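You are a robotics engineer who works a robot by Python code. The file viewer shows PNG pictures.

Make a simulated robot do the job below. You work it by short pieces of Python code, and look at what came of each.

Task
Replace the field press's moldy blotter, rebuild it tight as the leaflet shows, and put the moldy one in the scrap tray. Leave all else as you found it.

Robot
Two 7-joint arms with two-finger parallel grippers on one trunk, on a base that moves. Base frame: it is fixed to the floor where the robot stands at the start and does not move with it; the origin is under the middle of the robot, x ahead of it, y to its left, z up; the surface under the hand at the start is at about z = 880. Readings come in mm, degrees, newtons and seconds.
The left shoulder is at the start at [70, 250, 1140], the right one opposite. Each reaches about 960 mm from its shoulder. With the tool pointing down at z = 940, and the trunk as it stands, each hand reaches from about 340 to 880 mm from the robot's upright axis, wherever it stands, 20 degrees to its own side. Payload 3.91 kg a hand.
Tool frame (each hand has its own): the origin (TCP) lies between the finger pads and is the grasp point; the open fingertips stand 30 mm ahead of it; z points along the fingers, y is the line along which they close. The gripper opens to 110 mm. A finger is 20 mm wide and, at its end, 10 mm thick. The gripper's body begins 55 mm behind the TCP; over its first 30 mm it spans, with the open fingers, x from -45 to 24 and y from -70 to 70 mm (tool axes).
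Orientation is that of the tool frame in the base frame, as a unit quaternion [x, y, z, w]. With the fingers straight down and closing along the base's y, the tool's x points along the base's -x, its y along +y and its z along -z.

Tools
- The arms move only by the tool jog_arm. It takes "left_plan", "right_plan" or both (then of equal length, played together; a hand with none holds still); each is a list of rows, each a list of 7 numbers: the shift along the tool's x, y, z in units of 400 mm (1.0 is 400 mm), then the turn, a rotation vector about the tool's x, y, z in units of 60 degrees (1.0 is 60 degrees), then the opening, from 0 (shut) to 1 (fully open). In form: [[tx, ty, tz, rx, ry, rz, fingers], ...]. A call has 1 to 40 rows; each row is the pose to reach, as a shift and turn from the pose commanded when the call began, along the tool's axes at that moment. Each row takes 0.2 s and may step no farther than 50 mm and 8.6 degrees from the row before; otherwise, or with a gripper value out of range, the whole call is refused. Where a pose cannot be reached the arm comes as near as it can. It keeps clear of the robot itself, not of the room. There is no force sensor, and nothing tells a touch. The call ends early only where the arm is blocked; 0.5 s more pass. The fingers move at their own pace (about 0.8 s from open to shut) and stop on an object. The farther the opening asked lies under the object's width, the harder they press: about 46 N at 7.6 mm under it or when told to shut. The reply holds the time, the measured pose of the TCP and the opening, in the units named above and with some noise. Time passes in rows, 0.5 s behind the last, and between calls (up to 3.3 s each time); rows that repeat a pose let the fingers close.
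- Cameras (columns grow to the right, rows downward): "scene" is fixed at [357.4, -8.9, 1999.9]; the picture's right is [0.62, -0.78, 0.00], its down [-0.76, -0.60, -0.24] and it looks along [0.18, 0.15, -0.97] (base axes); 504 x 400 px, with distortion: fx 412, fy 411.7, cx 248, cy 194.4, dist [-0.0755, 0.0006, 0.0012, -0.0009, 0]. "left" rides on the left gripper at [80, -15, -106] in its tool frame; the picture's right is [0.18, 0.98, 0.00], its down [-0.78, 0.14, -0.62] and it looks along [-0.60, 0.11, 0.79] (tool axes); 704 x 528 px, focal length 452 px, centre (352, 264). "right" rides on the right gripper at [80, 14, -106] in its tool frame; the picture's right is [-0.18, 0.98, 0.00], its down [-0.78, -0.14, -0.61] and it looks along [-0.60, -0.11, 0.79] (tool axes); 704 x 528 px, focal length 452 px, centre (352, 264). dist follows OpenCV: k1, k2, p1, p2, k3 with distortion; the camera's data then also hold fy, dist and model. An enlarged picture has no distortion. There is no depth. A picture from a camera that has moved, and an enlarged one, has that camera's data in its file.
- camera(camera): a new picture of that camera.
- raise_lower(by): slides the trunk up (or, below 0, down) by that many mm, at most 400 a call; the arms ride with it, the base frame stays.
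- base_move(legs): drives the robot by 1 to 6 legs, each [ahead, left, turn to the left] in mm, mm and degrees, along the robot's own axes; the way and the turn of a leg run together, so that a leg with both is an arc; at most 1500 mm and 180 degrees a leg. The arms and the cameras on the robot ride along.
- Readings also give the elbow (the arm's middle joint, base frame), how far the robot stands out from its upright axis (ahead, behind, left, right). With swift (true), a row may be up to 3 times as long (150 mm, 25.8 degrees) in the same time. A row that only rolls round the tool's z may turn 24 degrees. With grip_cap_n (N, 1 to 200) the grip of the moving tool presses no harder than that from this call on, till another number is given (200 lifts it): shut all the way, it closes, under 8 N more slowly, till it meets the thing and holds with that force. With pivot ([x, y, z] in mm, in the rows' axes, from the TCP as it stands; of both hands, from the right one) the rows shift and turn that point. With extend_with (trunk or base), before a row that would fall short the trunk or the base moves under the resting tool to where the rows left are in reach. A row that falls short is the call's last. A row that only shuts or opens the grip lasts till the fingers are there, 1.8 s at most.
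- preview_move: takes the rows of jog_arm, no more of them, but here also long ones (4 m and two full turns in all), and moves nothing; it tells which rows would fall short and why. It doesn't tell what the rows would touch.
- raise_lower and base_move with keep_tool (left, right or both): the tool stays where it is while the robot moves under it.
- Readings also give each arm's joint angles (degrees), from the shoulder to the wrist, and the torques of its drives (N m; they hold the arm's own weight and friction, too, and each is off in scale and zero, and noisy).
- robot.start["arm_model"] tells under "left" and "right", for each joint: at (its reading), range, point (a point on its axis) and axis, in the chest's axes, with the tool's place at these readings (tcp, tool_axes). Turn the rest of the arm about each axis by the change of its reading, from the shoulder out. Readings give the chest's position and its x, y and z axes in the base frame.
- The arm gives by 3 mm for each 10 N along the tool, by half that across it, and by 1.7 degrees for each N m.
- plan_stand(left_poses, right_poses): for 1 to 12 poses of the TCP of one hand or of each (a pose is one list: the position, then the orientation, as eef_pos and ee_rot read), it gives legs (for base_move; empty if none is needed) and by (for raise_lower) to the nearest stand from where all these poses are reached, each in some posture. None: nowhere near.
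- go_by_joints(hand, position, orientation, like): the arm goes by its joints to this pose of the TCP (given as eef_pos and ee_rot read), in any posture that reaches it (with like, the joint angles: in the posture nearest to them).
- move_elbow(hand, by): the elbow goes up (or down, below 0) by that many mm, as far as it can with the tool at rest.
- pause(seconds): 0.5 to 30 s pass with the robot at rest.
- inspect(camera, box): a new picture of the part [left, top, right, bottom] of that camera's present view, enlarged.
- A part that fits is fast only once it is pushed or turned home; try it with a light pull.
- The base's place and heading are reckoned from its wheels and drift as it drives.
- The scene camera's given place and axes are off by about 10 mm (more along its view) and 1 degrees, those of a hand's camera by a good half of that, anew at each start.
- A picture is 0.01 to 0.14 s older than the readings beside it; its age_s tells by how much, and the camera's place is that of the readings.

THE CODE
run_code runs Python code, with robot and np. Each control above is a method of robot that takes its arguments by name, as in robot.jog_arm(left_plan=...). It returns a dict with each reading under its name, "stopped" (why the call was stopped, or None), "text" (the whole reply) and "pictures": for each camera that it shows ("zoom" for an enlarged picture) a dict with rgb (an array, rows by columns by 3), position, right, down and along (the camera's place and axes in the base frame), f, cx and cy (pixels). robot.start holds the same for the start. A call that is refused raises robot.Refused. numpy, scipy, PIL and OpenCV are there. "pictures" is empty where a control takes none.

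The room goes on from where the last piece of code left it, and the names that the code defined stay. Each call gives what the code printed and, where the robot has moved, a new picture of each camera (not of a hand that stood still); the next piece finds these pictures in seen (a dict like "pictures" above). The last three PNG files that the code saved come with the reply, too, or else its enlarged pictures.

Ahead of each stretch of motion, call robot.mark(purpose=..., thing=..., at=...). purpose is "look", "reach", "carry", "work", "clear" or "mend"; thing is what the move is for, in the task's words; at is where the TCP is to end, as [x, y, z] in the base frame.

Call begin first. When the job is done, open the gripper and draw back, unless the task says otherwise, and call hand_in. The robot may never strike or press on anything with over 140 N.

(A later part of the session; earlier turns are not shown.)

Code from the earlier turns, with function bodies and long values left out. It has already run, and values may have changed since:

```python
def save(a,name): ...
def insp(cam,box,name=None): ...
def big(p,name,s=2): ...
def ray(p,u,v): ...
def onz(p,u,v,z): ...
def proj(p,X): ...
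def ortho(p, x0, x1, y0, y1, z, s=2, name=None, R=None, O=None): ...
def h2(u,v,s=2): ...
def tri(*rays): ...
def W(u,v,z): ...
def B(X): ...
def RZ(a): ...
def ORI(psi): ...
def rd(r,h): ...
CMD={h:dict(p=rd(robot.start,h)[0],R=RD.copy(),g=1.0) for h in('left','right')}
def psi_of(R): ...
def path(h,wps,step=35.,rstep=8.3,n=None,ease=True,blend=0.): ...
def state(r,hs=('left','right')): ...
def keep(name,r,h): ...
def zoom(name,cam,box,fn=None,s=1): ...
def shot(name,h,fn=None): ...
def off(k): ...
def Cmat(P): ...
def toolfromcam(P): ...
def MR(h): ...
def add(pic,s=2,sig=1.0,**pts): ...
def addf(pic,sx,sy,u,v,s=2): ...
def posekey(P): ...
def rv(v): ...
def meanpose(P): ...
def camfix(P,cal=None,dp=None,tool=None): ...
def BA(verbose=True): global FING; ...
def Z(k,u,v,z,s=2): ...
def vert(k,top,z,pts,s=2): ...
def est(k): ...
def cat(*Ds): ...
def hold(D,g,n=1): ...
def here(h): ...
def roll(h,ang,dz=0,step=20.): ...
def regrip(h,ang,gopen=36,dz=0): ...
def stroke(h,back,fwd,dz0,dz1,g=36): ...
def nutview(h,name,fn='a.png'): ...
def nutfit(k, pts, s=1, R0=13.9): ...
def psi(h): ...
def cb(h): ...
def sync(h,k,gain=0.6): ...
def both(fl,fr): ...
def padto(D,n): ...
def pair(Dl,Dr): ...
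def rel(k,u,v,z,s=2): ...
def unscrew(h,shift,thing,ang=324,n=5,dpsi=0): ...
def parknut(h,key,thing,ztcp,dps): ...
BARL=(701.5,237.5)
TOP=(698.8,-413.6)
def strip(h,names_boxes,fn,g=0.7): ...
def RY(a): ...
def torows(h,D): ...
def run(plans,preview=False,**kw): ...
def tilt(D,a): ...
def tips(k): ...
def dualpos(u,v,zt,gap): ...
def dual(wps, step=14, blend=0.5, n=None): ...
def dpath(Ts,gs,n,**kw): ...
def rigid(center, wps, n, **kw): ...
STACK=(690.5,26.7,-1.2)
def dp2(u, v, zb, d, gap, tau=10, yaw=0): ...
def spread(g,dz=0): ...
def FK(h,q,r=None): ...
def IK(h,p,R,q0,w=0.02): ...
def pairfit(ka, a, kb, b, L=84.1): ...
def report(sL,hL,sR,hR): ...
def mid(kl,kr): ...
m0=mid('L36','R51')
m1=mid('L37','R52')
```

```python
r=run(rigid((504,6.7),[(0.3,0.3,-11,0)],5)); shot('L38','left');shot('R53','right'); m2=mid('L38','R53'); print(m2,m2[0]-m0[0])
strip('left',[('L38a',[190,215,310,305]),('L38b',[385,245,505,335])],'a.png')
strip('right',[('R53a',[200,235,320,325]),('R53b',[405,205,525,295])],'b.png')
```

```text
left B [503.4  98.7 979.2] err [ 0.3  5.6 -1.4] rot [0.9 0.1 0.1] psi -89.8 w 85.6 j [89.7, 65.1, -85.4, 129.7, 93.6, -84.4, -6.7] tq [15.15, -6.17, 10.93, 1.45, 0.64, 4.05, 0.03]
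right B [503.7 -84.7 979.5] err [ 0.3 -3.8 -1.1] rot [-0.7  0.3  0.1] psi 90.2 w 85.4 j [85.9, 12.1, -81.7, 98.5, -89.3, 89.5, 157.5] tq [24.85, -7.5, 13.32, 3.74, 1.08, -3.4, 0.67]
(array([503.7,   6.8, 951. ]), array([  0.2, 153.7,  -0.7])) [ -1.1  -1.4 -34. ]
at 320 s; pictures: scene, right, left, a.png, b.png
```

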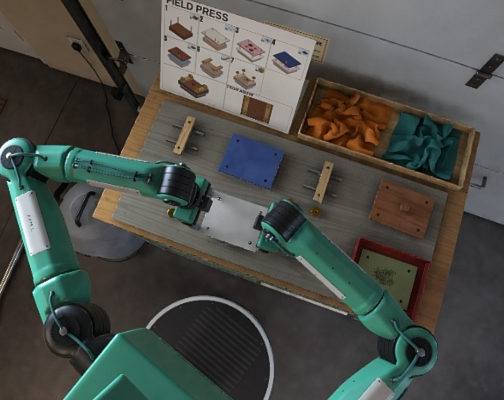

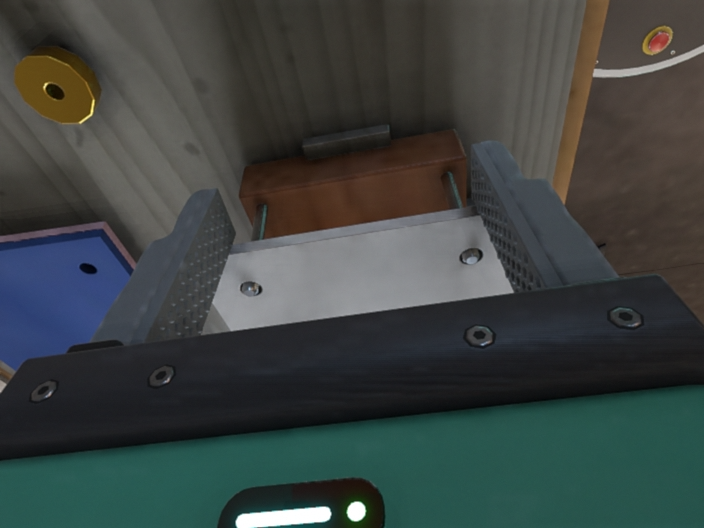

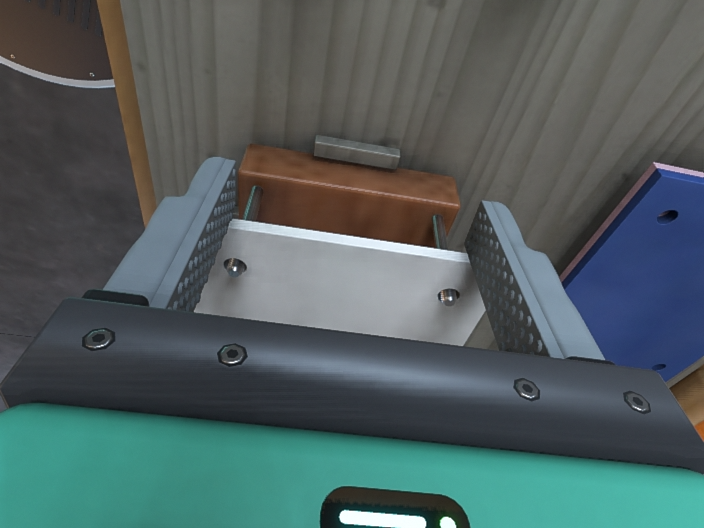

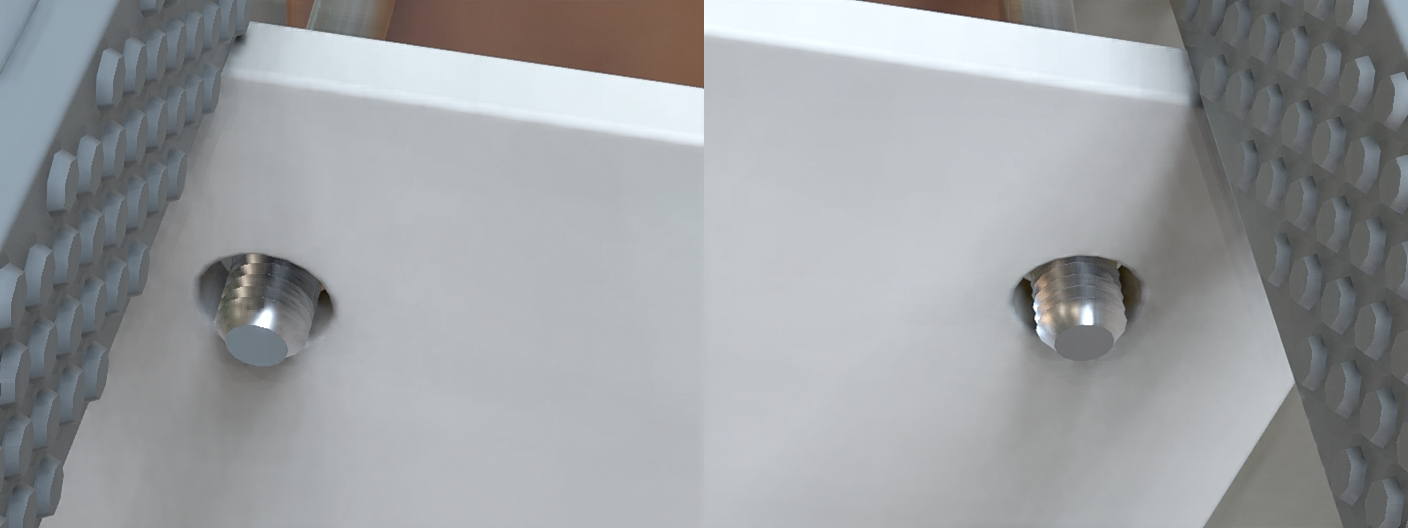

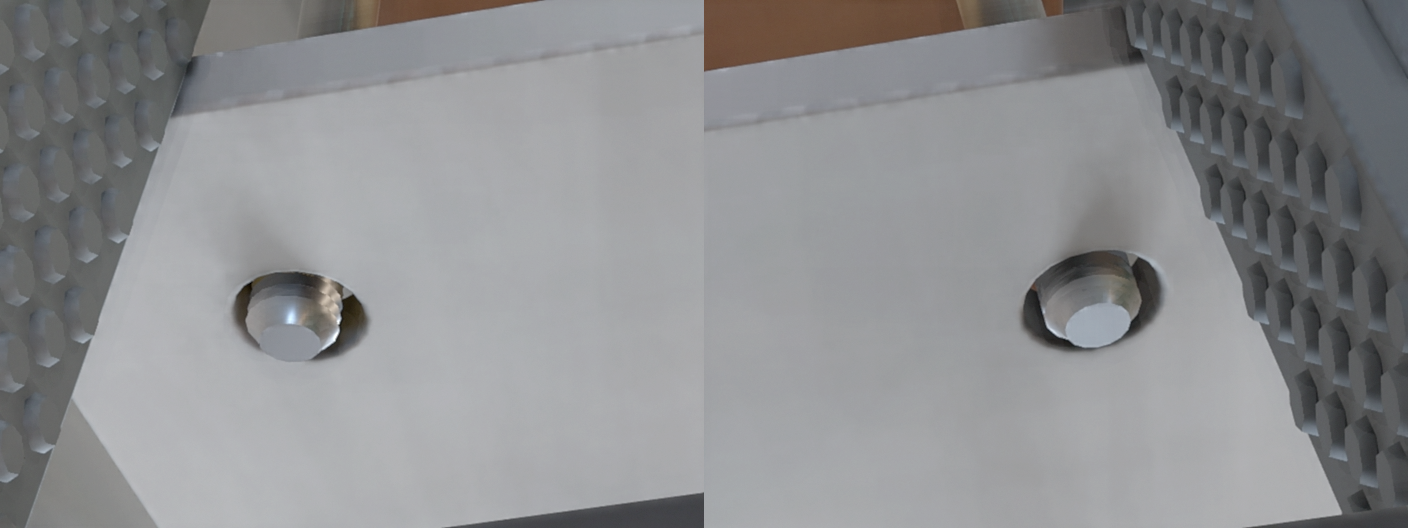

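```python
r=run(rigid((504,6.7),[(0,0,-42,0)],8)); shot('L39','left','a.png');shot('R54','right'); print(mid('L39','R54'))
robot.mark(purpose='reach',thing='flower card and blue pad',at=dp2(*STACK[:2],902.5,6,0)['right'].tolist())
u,v,yw=STACK
Ts=[spread(6),spread(14),spread(17,30),dp2(600,18,950,6,11,yaw=yw),dp2(u,v,940,6,7,yaw=yw),dp2(u,v,916,6,6,yaw=yw)]
P={h:path(h,[(T[h],(yw-0.1) if i==3 else 0,86) for i,T in enumerate(Ts)],n=16,step=25,blend=.25) for h in('left','right')}
for h in P: print(B(P[h][:6,:3]))
```

```text
left B [502.5  97.5 937. ] err [-0.6  4.4 -1.6] rot [0.9 0.1 0.2] psi -89.7 w 85.6 j [85.0, 65.2, -87.6, 129.8, 88.0, -80.7, -6.7] tq [15.64, -4.81, 10.98, 2.82, 0.88, 3.94, -0.01]
right B [503.6 -84.7 938. ] err [ 0.1 -3.8 -0.6] rot [-0.9  0.3  0.1] psi 90.2 w 85.4 j [82.8, 12.3, -84.4, 98.5, -92.8, 86.7, 156.8] tq [24.78, -9.21, 13.42, 3.71, 0.98, -3.58, 0.76]
(array([503. ,   6.5, 909.4]), array([ -0.3, 153.7,  -1. ]))
[[503.1 102.5 938.7]
 [503.1 108.4 951.5]
 [504.8 110.1 967.2]
 [520.6 112.1 969.2]
 [537.8 114.1 969.7]
 [555.1 116.1 970.3]]
[[503.5 -90.2 938.7]
 [503.5 -96.1 951.1]
 [504.8 -97.5 966.9]
 [520.  -95.7 969.2]
 [537.  -93.5 969.7]
 [554.  -91.2 970.3]]
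at 322 s; pictures: scene, right, left, a.png
```

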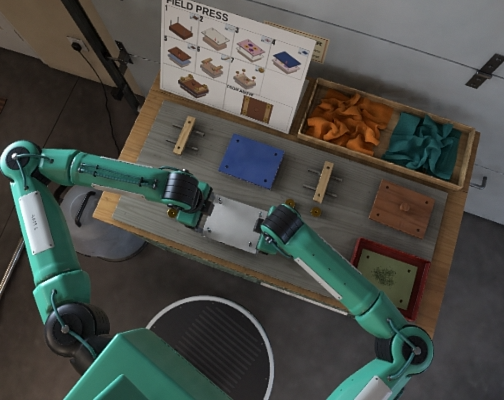

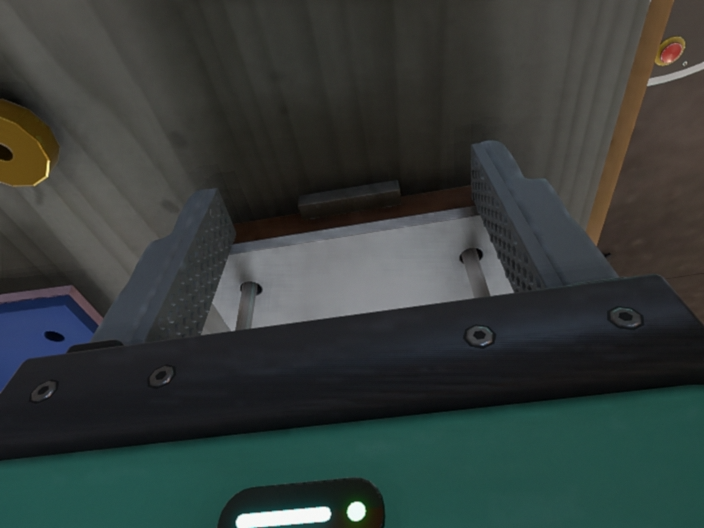

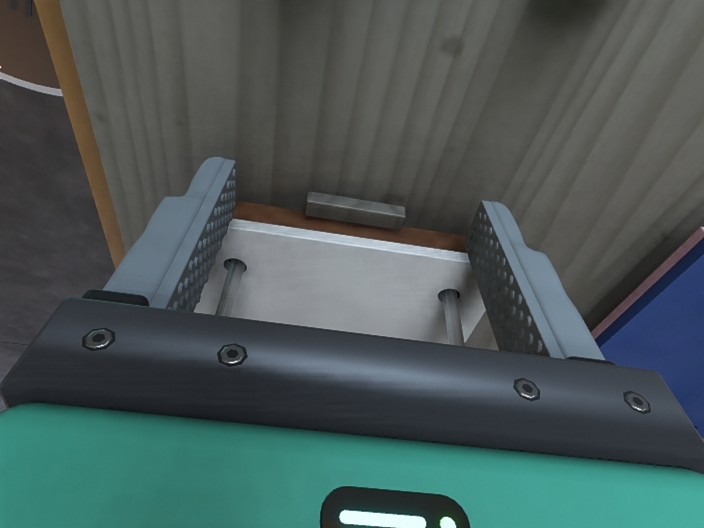

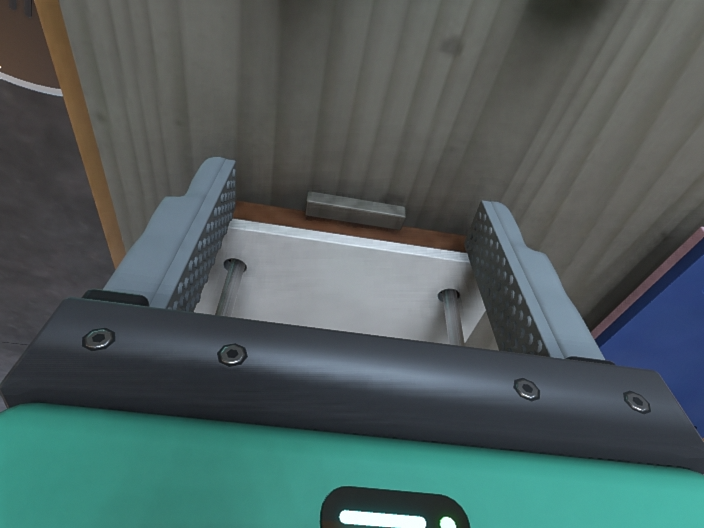

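```python
S1,S2=spread(4),spread(8)
P={h:cat([np.r_[S1[h],0,86/110]],[np.r_[S2[h],0,86/110]],P[h]) for h in P}
r=run(P); shot('L40','left');shot('R55','right'); print(tips('L40'),tips('R55'))
zoom('S13','scene',[194,184,278,260],'a.png',2);
```

```text
left B [690.8 124.9 936. ] err [-1.7 -0.3 -1.8] rot [ 0.1 -0.   0.2] psi -91.0 w 85.6 j [85.1, 58.2, -86.2, 96.4, 92.8, -81.6, -34.9] tq [19.25, 1.62, 10.53, 1.0, 0.11, 0.25, 0.03]
right B [688.  -72.1 939.7] err [-0.5 -0.3  1.9] rot [0.2 0.2 0. ] psi 88.8 w 85.1 j [85.0, -6.7, -83.2, 51.0, -90.6, 86.0, 129.8] tq [29.57, 0.58, 8.85, 2.21, -0.14, 0.16, 0.59]
[array([645.6, 111.7, 907.1]), array([735.2, 110. , 907.1])] [array([732.3, -57.4, 910.4]), array([643.2, -55.7, 910.8])]
at 326 s; pictures: scene, right, left, a.png
```

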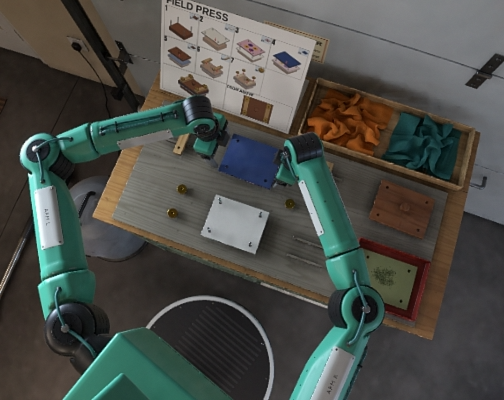

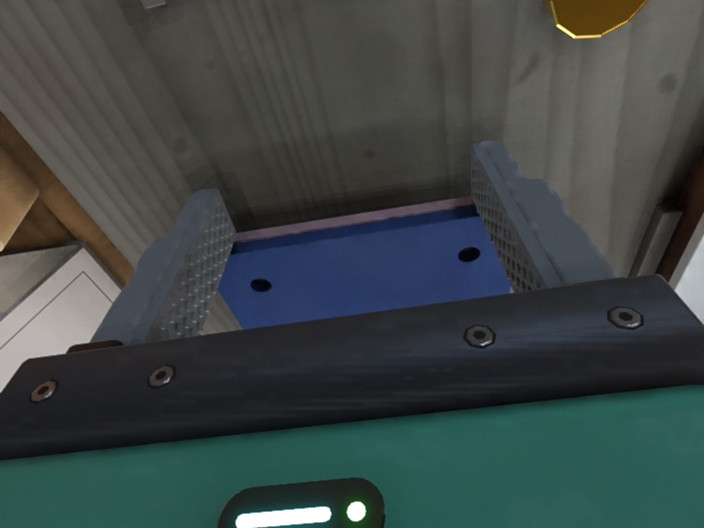

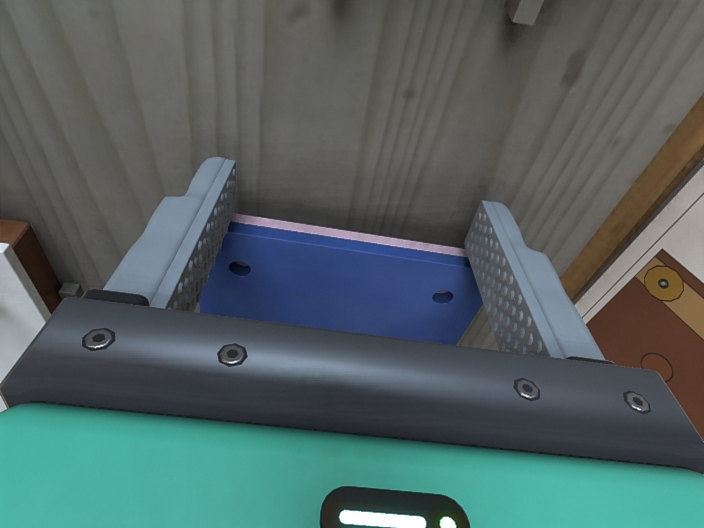

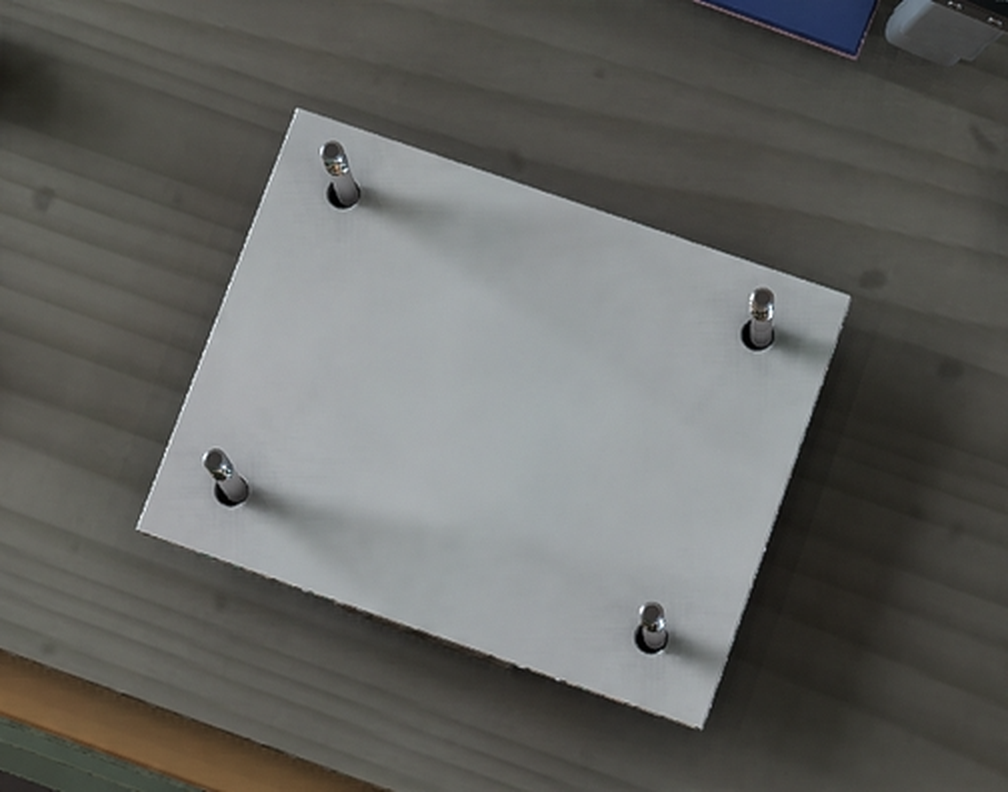

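```python
CMD['right']['p']+=W(-0.5,-0.3,1.2); CMD['left']['p']+=W(-1.6,0,-2.2)
r=run(dpath([dp2(u,v,902.7,6,4.5,yaw=yw),dp2(u,v,902.7,6,-5.5,yaw=yw)],[86,86],7,step=4)); shot('L41','left','a.png');shot('R56','right','b.png'); print(tips('L41'),tips('R56'))
robot.mark(purpose='carry',thing='flower card and blue pad',at=dp2(504,6.7,925,6,0)['right'].tolist())
r=run(rigid((u,v),[(0,0,35,0),(-45,-5,89,0.35)],14,blend=.6)); shot('L42','left');shot('R57','right'); print(tips('L42'),tips('R57'))
```

```text
left B [692.1 117.3 925.9] err [-0.3  3.6  1.4] rot [ 0.8  0.1 -0. ] psi -91.2 w 85.7 j [84.3, 56.7, -86.4, 95.5, 91.7, -81.4, -34.3] tq [21.02, -6.21, 12.43, 4.05, 1.8, 3.07, 0.09]
right B [690.6 -64.7 923.3] err [ 1.9 -4.4 -1.2] rot [-0.7  0.2 -0.1] psi 88.7 w 85.1 j [84.3, -8.3, -84.2, 49.0, -91.5, 85.3, 129.4] tq [27.89, -11.6, 10.61, 6.65, 2.28, -1.89, 0.71]
[array([646.7, 104.4, 898. ]), array([736.4, 102.4, 898. ])] [array([735. , -51.1, 894.8]), array([645.9, -49.3, 895. ])]
left B [ 649.1  110.7 1014.4] err [2.3 2.  0.9] rot [ 0.9 -0.2 -0.2] psi -91.1 w 85.7 j [91.6, 59.1, -83.2, 104.0, 96.6, -89.5, -27.3] tq [19.61, -6.97, 12.52, 2.04, 1.59, 3.37, 0.2]
right B [ 645.2  -70.  1011.4] err [ 1.  -4.7 -2.1] rot [-0.6  0.1 -0.4] psi 88.7 w 85.1 j [90.1, -1.6, -80.8, 64.3, -87.8, 91.2, 138.8] tq [29.13, -8.96, 12.62, 6.22, 2.23, -2.15, 0.49]
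[array([603.8,  98.4, 985.6]), array([693.5,  96.5, 985.8])] [array([690.2, -56.6, 983.3]), array([601.1, -55. , 983.4])]
at 331 s; pictures: scene, right, left, a.png, b.png
```

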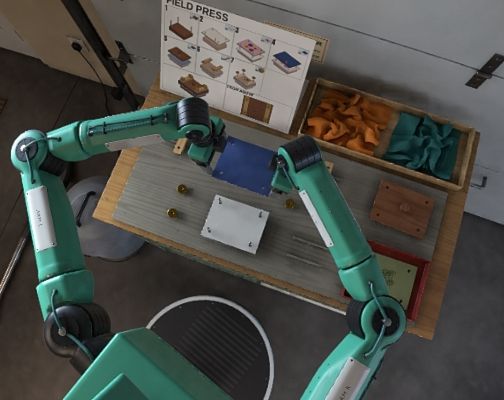

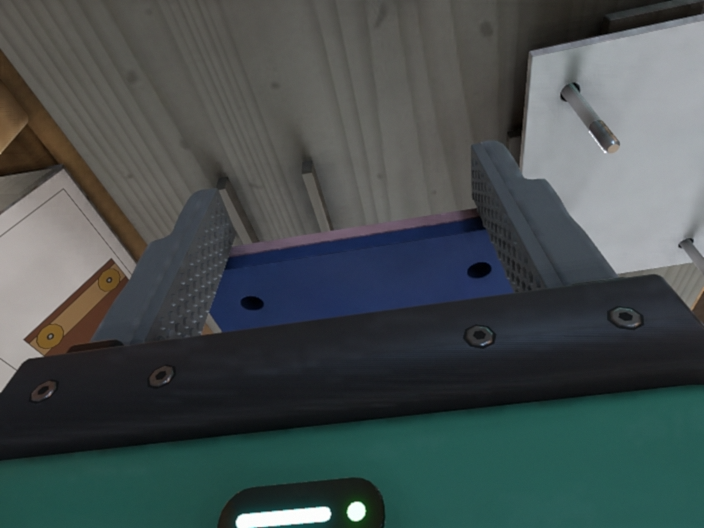

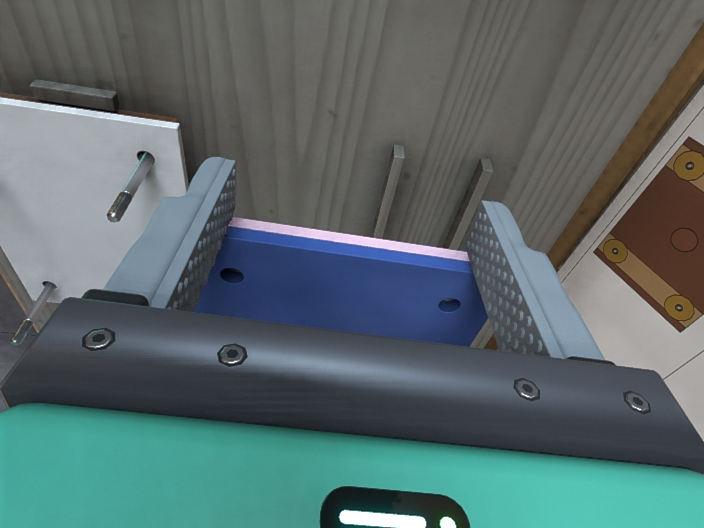

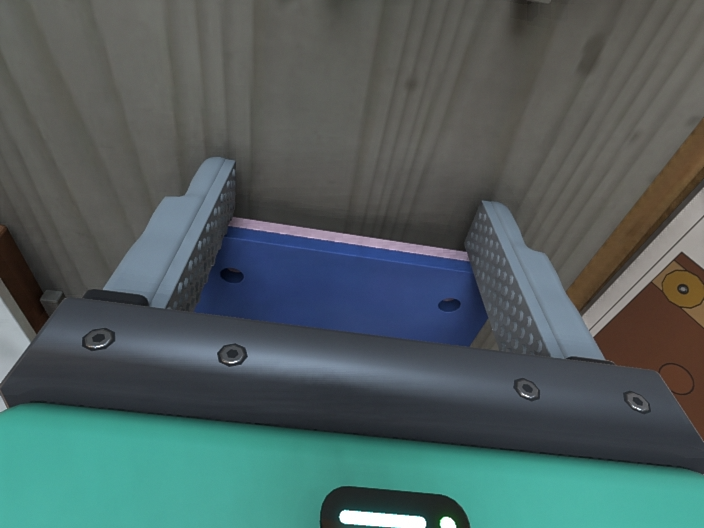

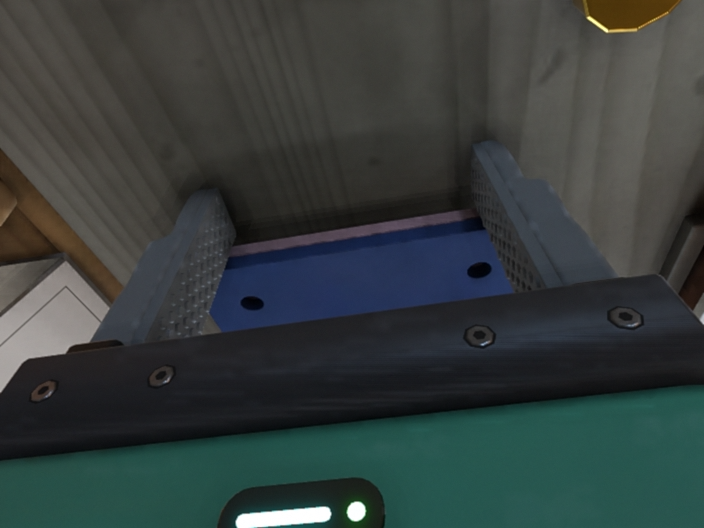

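```python
r=run(rigid((647,20.8),[(-142.5,-14.5,1,1.2)],17)); shot('L43','left');shot('R58','right'); print(tips('L43'),tips('R58'))
strip('left',[('L43a',[190,198,310,288]),('L43b',[385,228,505,318])],'a.png',0.55)
strip('right',[('R58a',[195,218,325,316]),('R58b',[405,185,535,283])],'b.png',0.45)
```

```text
left B [ 503.4   98.8 1016.5] err [0.9 4.6 2. ] rot [ 0.8  0.  -0.3] psi -90.0 w 85.7 j [94.8, 64.8, -84.3, 129.0, 98.8, -87.4, -6.8] tq [15.05, -6.74, 11.29, -0.49, 0.48, 4.15, 0.19]
right B [ 504.   -84.2 1012.1] err [ 0.5 -4.4 -2.4] rot [-1.   0.  -0.5] psi 89.9 w 85.1 j [89.0, 11.8, -80.0, 98.0, -86.3, 91.3, 158.1] tq [24.6, -8.21, 13.29, 3.98, 1.42, -3.42, 0.63]
[array([458.9,  83.7, 987.3]), array([548.6,  83.6, 987.3])] [array([548.3, -70. , 984.1]), array([459.2, -70. , 984.2])]
at 335 s; pictures: scene, right, left, a.png, b.png
```

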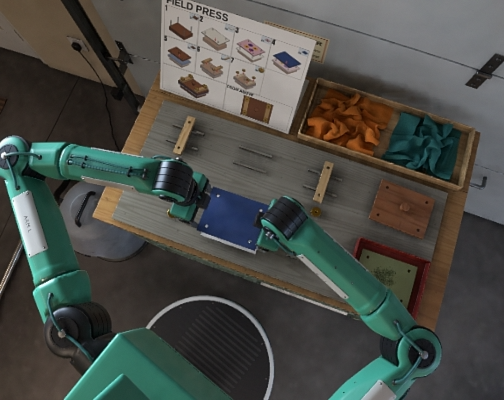

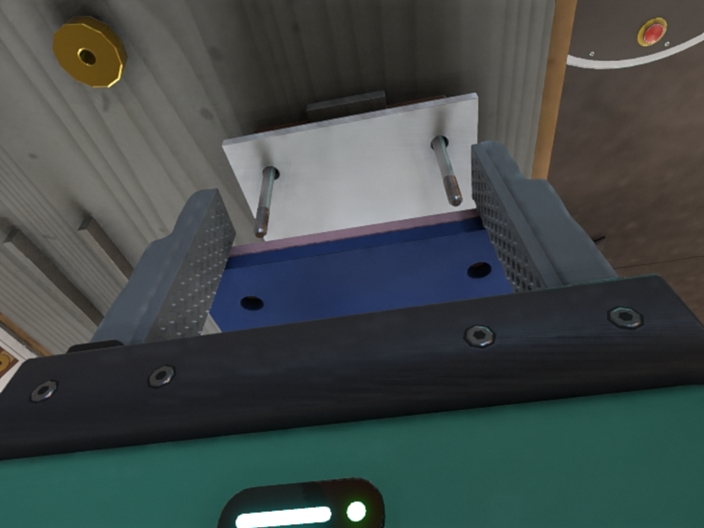

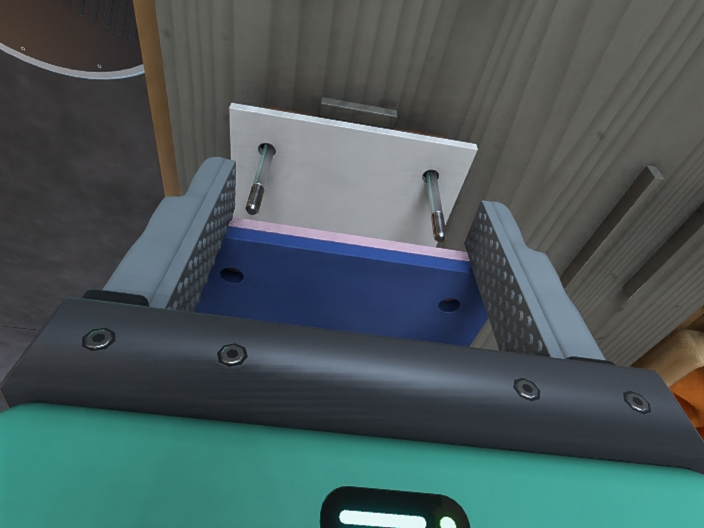

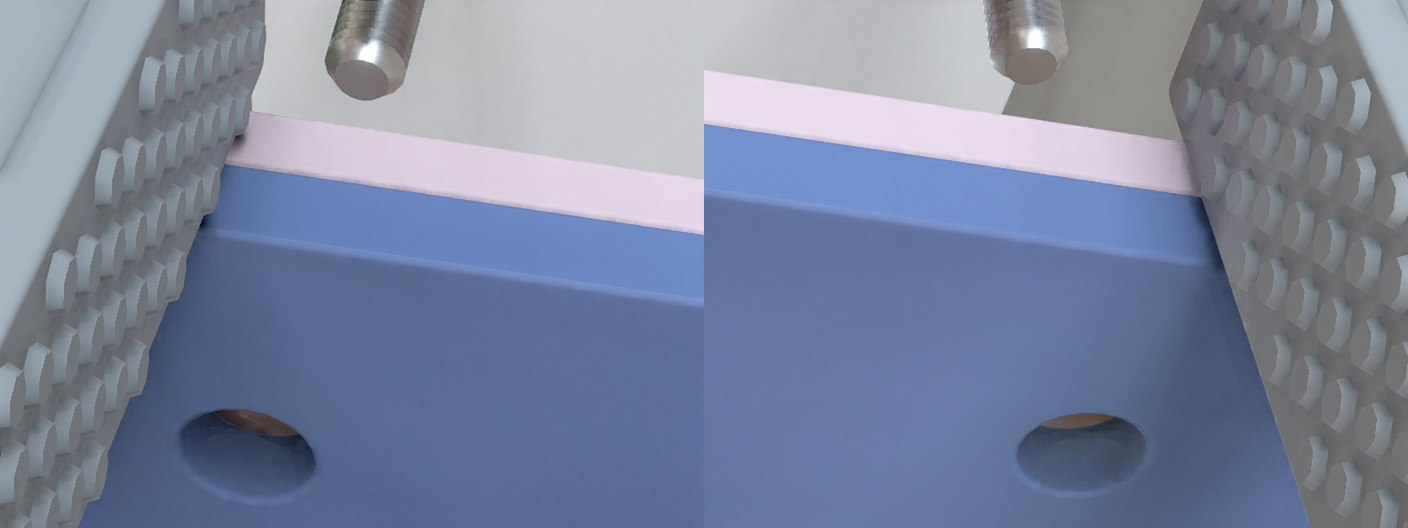

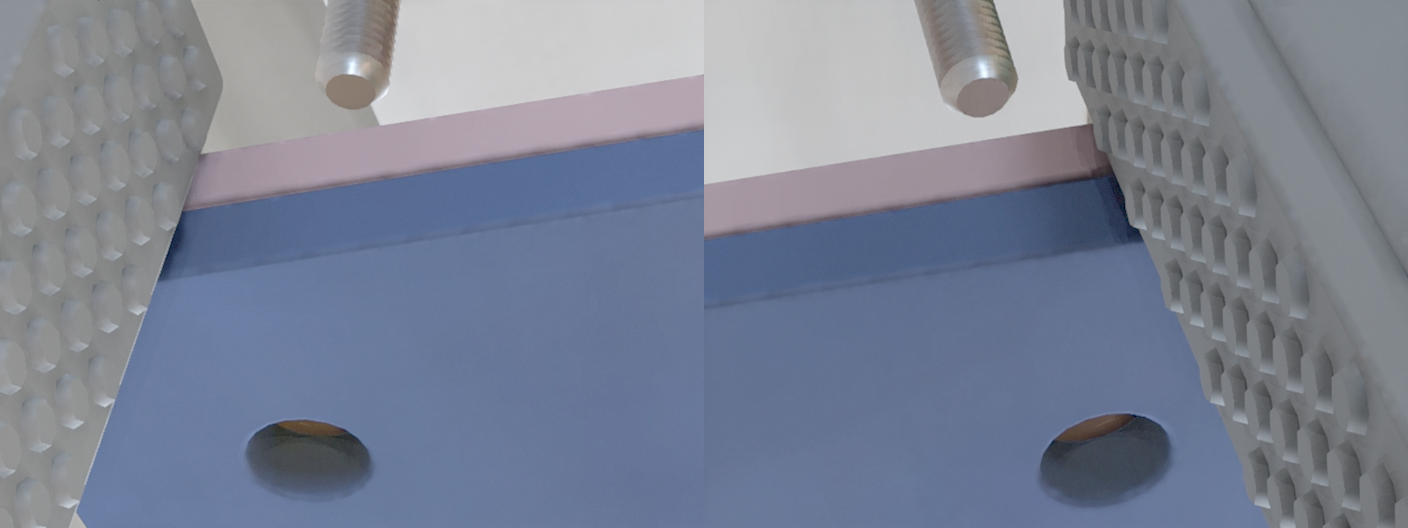

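```python
report(pairfit('L43a',(361,79),'L43b',(327,66)),pairfit('L43a',(248,456),'L43b',(378,455)),pairfit('R58a',(351,91),'R58b',(278,97)),pairfit('R58a',(309,460),'R58b',(401,460)))
m0=mid('L43','R58');print(m0)
```

```text
studs [[462.34, 64.73, 965.63], [546.44, 65.13, 965.63], [546.47, -51.7, 965.16], [462.37, -52.13, 965.16]]
holes [[462.01, 65.13, 1002.94], [546.11, 64.85, 1002.94], [545.55, -51.23, 1002.53], [461.45, -51.66, 1002.53]]
stud-hole [[0.33, -0.4, -37.31], [0.33, 0.28, -37.31], [0.92, -0.47, -37.36], [0.92, -0.47, -37.36]]
mean [0.63, -0.27, -37.34] yaw studs 0.11 holes -0.16 len 116.84 116.44
(array([503.8,   6.8, 985.7]), array([  0.1, 153.7,   3.2]))
at 335 s; pictures: none, as the robot has not moved
```

```python
r=run(rigid((504,6.7),[(0.5,-0.2,-12,0.22),(0.5,-0.2,-23,0.22)],6)); shot('L44','left');shot('R59','right'); m1=mid('L44','R59'); print(m1,m1[0]-m0[0])
e=np.array([0.6,-0.3])-(m1[0]-m0[0])[:2]; print(e)
if np.abs(e).max()<1.6:
    r=run(rigid((504,6.7),[(0.5*e[0],0.5*e[1],-2,0),(0.5*e[0],0.5*e[1],-17,0)],7)); shot('L45','left');shot('R60','right'); m2=mid('L45','R60'); print(m2,m2[0]-m0[0])
    strip('left',[('L45a',[190,225,310,315]),('L45b',[385,255,505,345])],'a.png')
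    strip('right',[('R60a',[200,245,320,335]),('R60b',[410,215,530,305])],'b.png')
```

```text
left B [503.7  97.5 994.3] err [1.1 3.6 2.8] rot [ 0.9 -0.1 -0.1] psi -89.6 w 85.7 j [92.4, 65.0, -85.4, 129.6, 95.8, -85.5, -6.3] tq [16.02, -6.26, 11.46, 0.74, 0.43, 4.3, 0.17]
right B [505.4 -84.3 991.2] err [ 1.  -4.3 -0.3] rot [-0.7  0.  -0.1] psi 90.5 w 85.1 j [87.2, 12.0, -81.4, 98.2, -88.1, 89.7, 157.2] tq [24.94, -9.36, 13.46, 3.59, 1.37, -3.62, 0.7]
(array([504. ,   7. , 964.4]), array([ -1.4, 152.9,   3.3])) [  0.3   0.2 -21.3]
[ 0.3 -0.5]
left B [503.2  96.6 975.8] err [0.4 2.9 1.3] rot [ 0.9 -0.1 -0.1] psi -89.6 w 85.7 j [90.5, 65.1, -86.3, 129.8, 93.5, -83.9, -6.4] tq [15.35, -5.6, 11.16, 0.36, 0.34, 4.25, 0.16]
right B [505.8 -84.3 972. ] err [ 1.3 -4.1 -2.5] rot [-0.8 -0.1 -0.2] psi 90.4 w 85.1 j [85.9, 12.2, -82.5, 98.4, -89.6, 88.6, 157.0] tq [24.65, -8.46, 13.36, 3.97, 1.27, -3.55, 0.62]
(array([503.9,   6.3, 945.9]), array([ -1.5, 152.7,   3.7])) [  0.2  -0.5 -39.8]
at 338 s; pictures: scene, right, left, a.png, b.png
```

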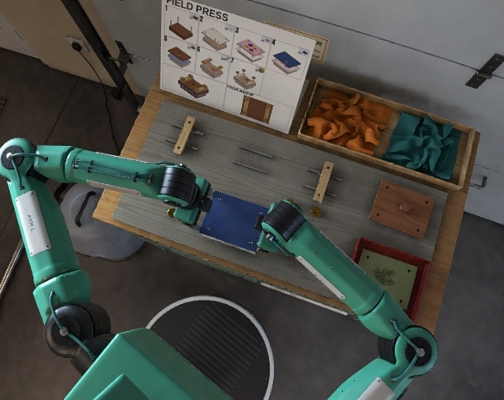

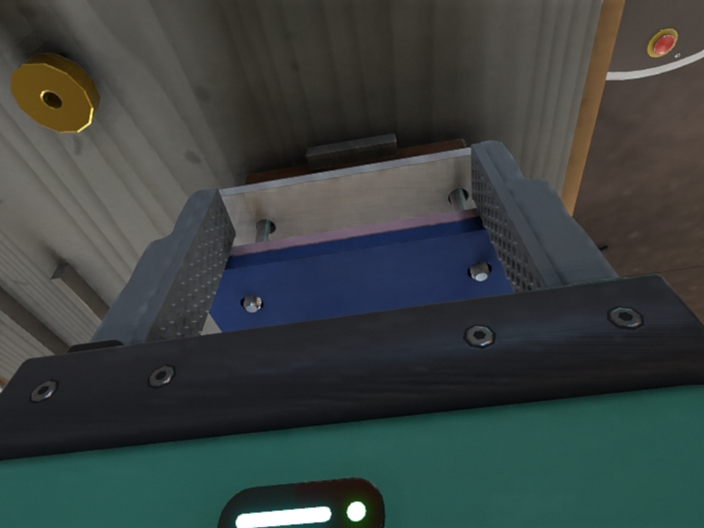

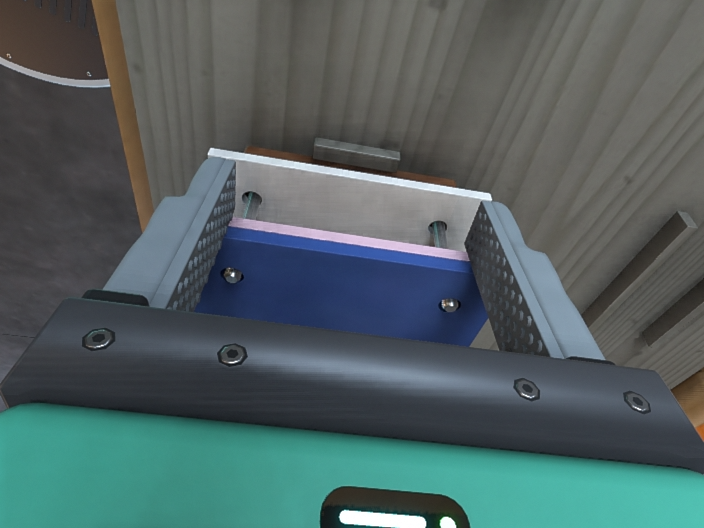

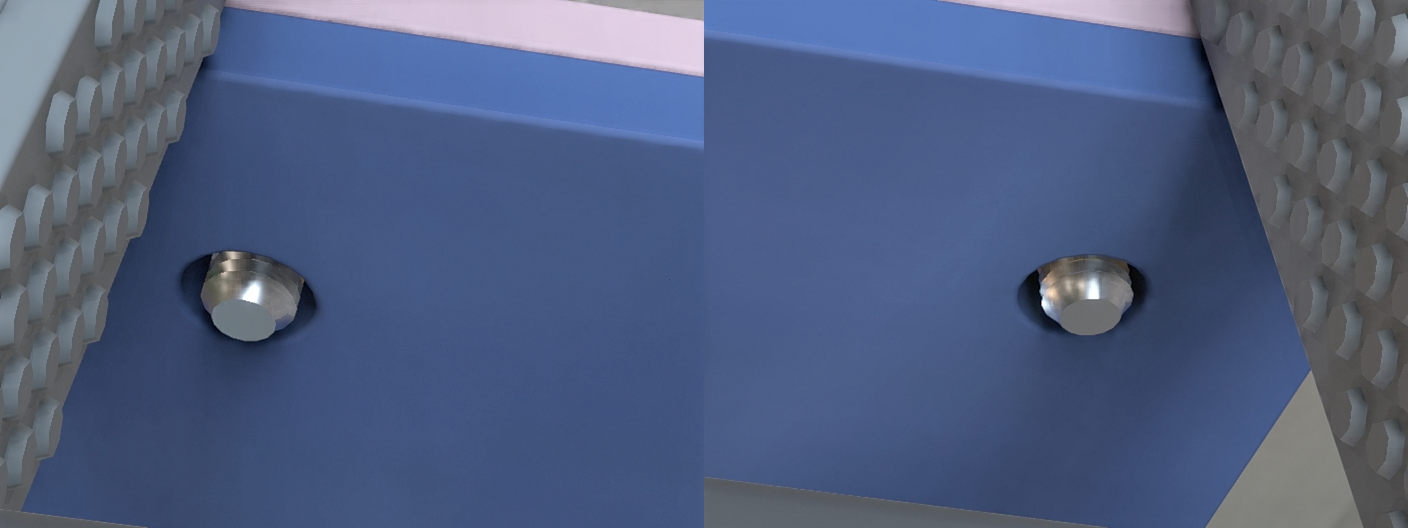

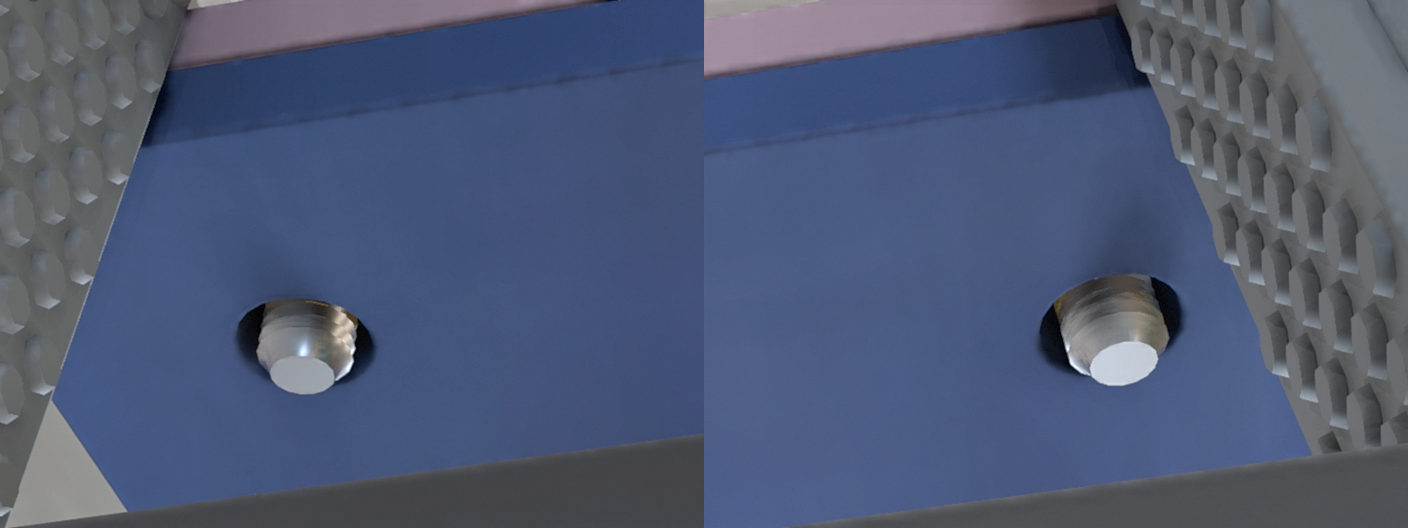

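```python
r=run(dpath([spread(0,-22.8),spread(4,-23),spread(8,-23),spread(14,-22)],[86]*4,13,step=3)); shot('L46','left');shot('R61','right'); print(tips('L46'),tips('R61'))
zoom('L46a','left',[130,110,590,330],'a.png',2); zoom('R61a','right',[110,100,570,320],'b.png',2);
```

```text
left B [502.6 107.4 954.4] err [-0.1 -0.4  1.9] rot [-0.2 -0.2 -0. ] psi -89.5 w 85.6 j [87.6, 67.4, -87.0, 130.5, 90.8, -81.0, -8.0] tq [13.85, 1.05, 8.94, 0.61, 0.06, 0.21, -0.06]
right B [503.7 -93.9 951.6] err [-0.8  0.4 -0.9] rot [ 0.4  0.1 -0.2] psi 90.4 w 85.1 j [84.0, 13.8, -83.4, 99.3, -91.0, 86.6, 155.9] tq [25.47, 1.36, 10.9, 1.79, -0.22, 0.15, 0.62]
[array([458.1,  92. , 926.2]), array([547.7,  92.7, 926.4])] [array([548.2, -77.6, 923. ]), array([459.1, -78.5, 923.1])]
at 341 s; pictures: scene, right, left, a.png, b.png
```

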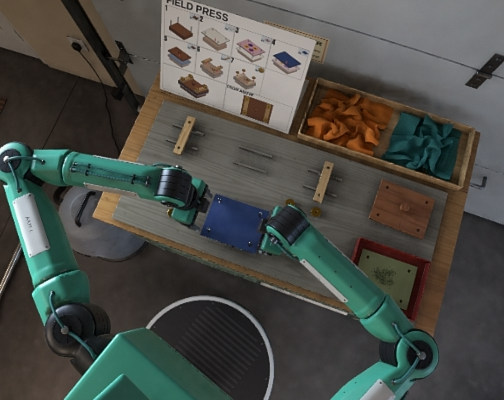

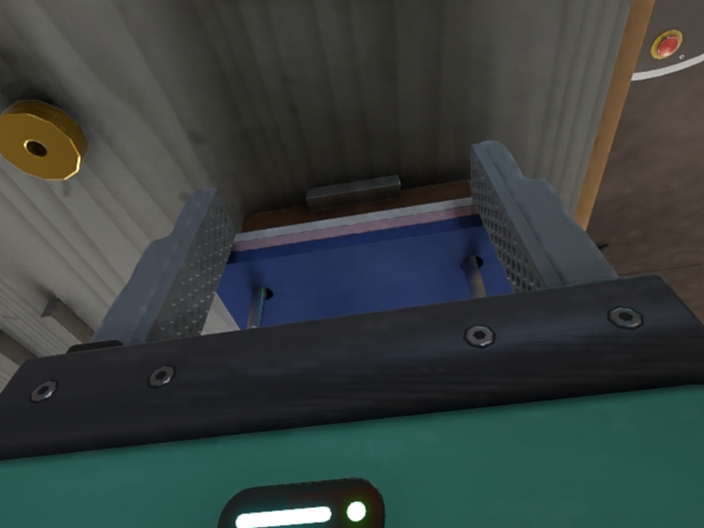

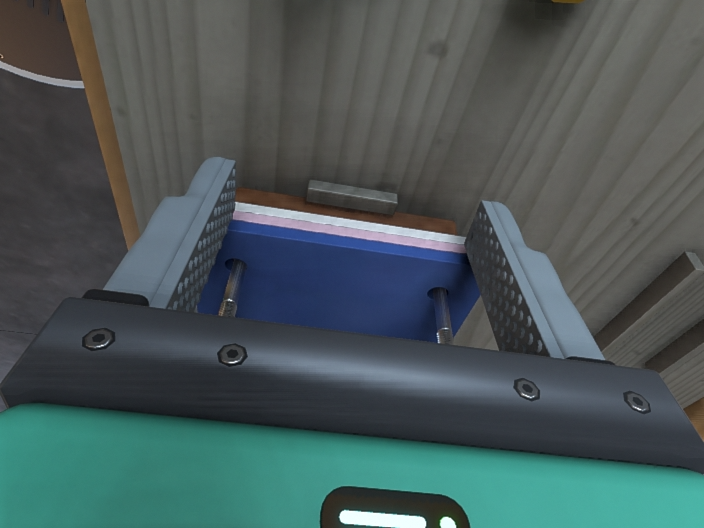

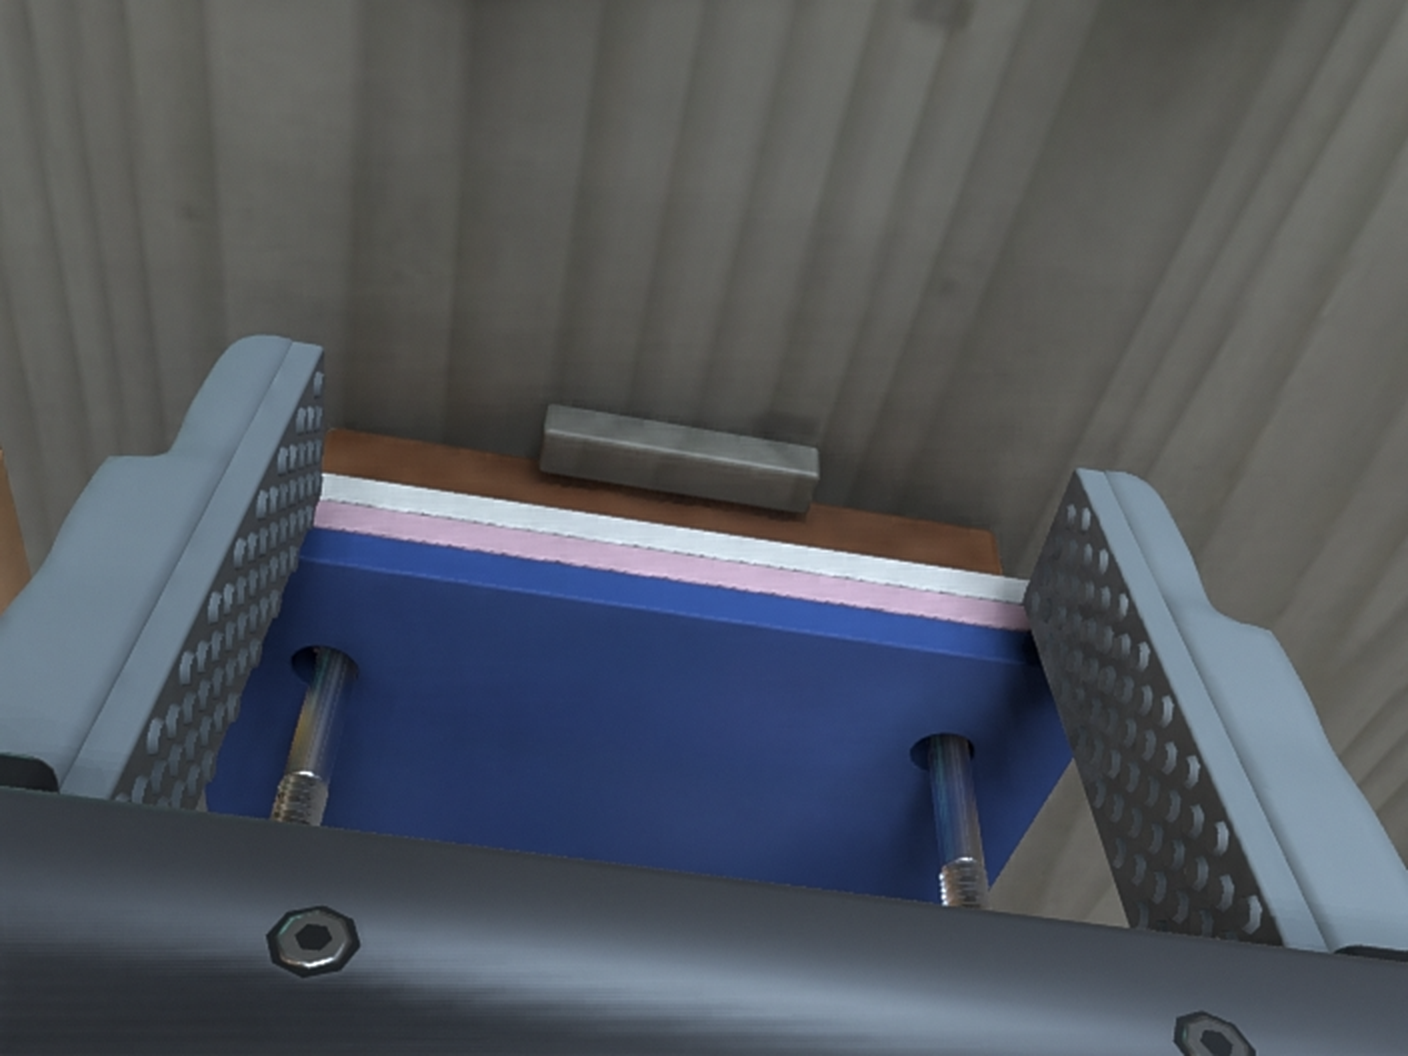

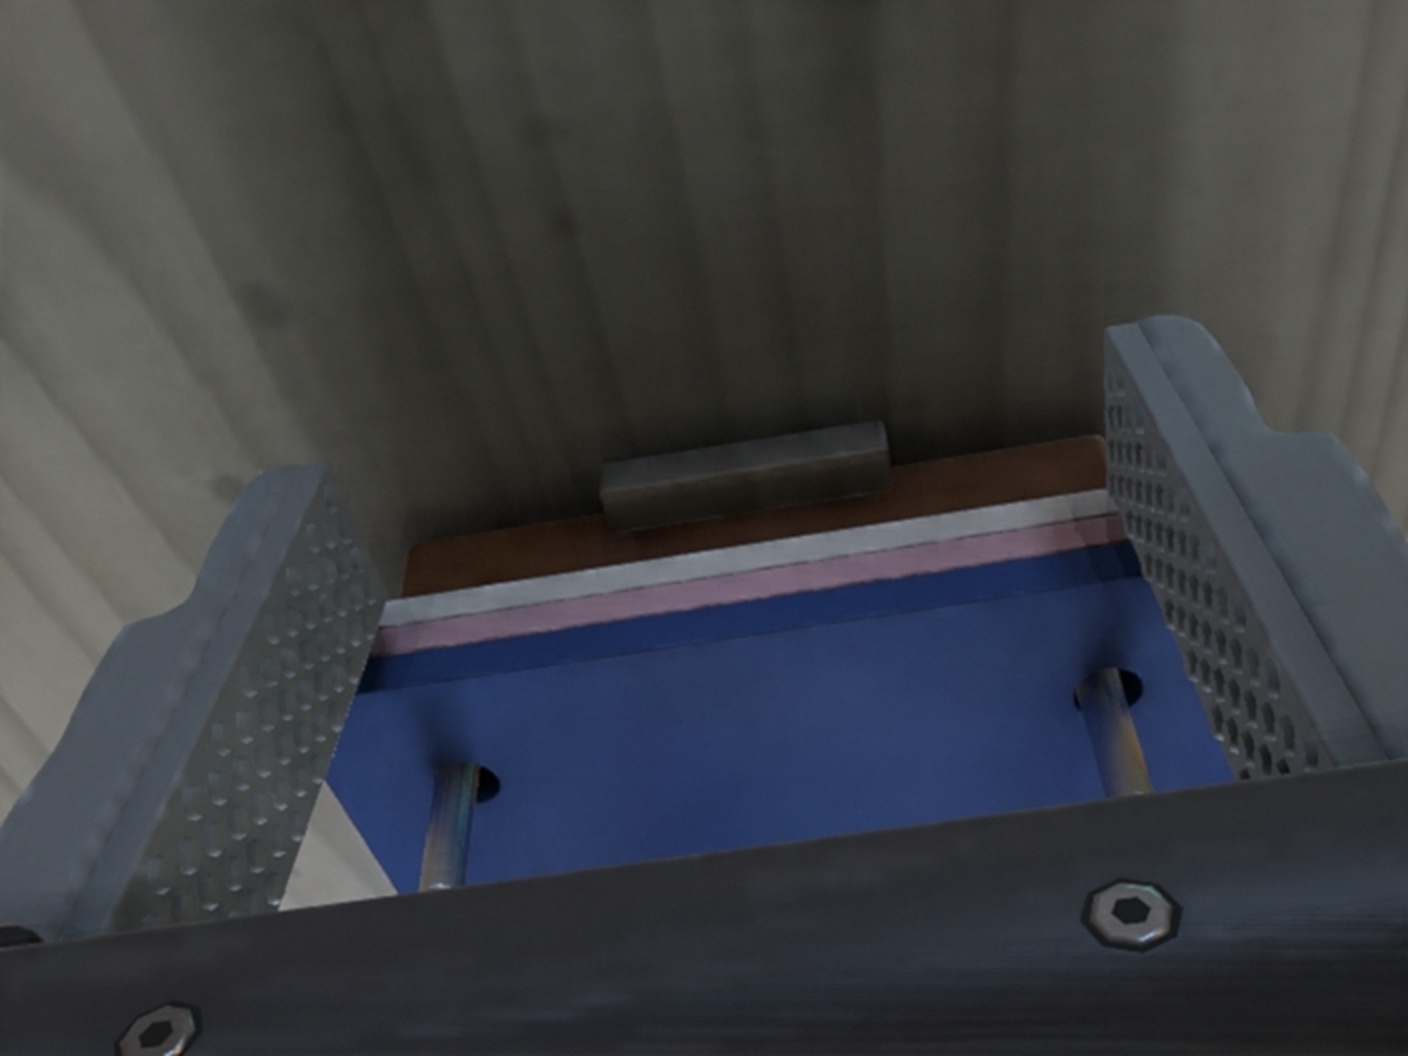

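```python
CMD['right']['p']+=W(-0.5,0.2,-0.9); CMD['left']['p']+=W(0,-0.2,1.9)
CMD['right']['R']=RZ(-0.2)@CMD['right']['R']
robot.mark(purpose='reach',thing='top board',at=W(*TOP,947.5).tolist())
cl,cr=cb('left'),cb('right')
P={'left':tilt(path('left',[(W(cl[0],cl[1]+8,985),0,80),(W(535,135,1015),8,70)],n=5,blend=.4),10),
   'right':tilt(path('right',[(W(cr[0],cr[1]-8,985),0,80),(W(525,-140,1020),10,70)],n=5,blend=.4),10)}
r=run(P); print(CMD['left']['R'][:,2].round(4).tolist(),CMD['right']['R'][:,2].round(4).tolist())
P={'left':path('left',[(W(690,230,1000),-psi('left')-2,42),(W(*BARL,962),2,40)],n=15,blend=.5),
   'right':path('right',[(W(690,-400,1010),(357-psi('right'))-8,46),(W(*TOP,975),8,44)],n=15,rstep=20,blend=.5)}
r=run(P,swift=True); shot('L47','left');shot('R62','right'); print(est('L47'),est('R62'))
```

```text
left B [ 536.6  135.  1015.1] err [1.6 0.  0.1] rot [-0.1  0.2 -0.2] psi -81.6 w 69.5 j [96.1, 64.6, -86.2, 123.6, 97.4, -96.3, -3.6] tq [14.5, -1.57, 9.24, -0.35, 0.02, 0.07, -0.04]
right B [ 525.7 -138.  1019.4] err [ 0.7  2.  -0.6] rot [0.1 0.2 0.5] psi 100.8 w 70.4 j [92.4, 13.7, -82.7, 94.7, -87.0, 97.6, 142.0] tq [27.09, 1.17, 11.22, -0.01, -0.2, 0.37, 0.6]
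[-0.0, 0.0, -1.0] [0.0, 0.0, -1.0]
left B [702.1 236.2 963.1] err [ 0.6 -1.3  1.1] rot [ 0.   0.1 -0.1] psi -0.1 w 40.9 j [90.9, 65.9, -89.7, 94.7, 90.4, -90.9, 47.4] tq [17.37, -0.09, 10.43, 0.57, 0.0, 0.2, -0.09]
right B [ 698.5 -411.8  974.1] err [-0.3  1.8 -0.9] rot [0.1 0.1 0. ] psi -3.0 w 44.5 j [90.0, 16.0, -85.3, 46.5, -93.2, 93.2, -165.1] tq [32.95, 0.51, 8.26, 1.57, -0.21, 0.25, 0.52]
(array([701.8, 236. , 962.2]), np.float64(-0.1283391395314304), array([-0.1,  0. ])) (array([ 697.9, -412. ,  973.1]), np.float64(-2.8582506093010434), array([-0.1,  0.1]))
at 347 s; pictures: scene, right, left
```

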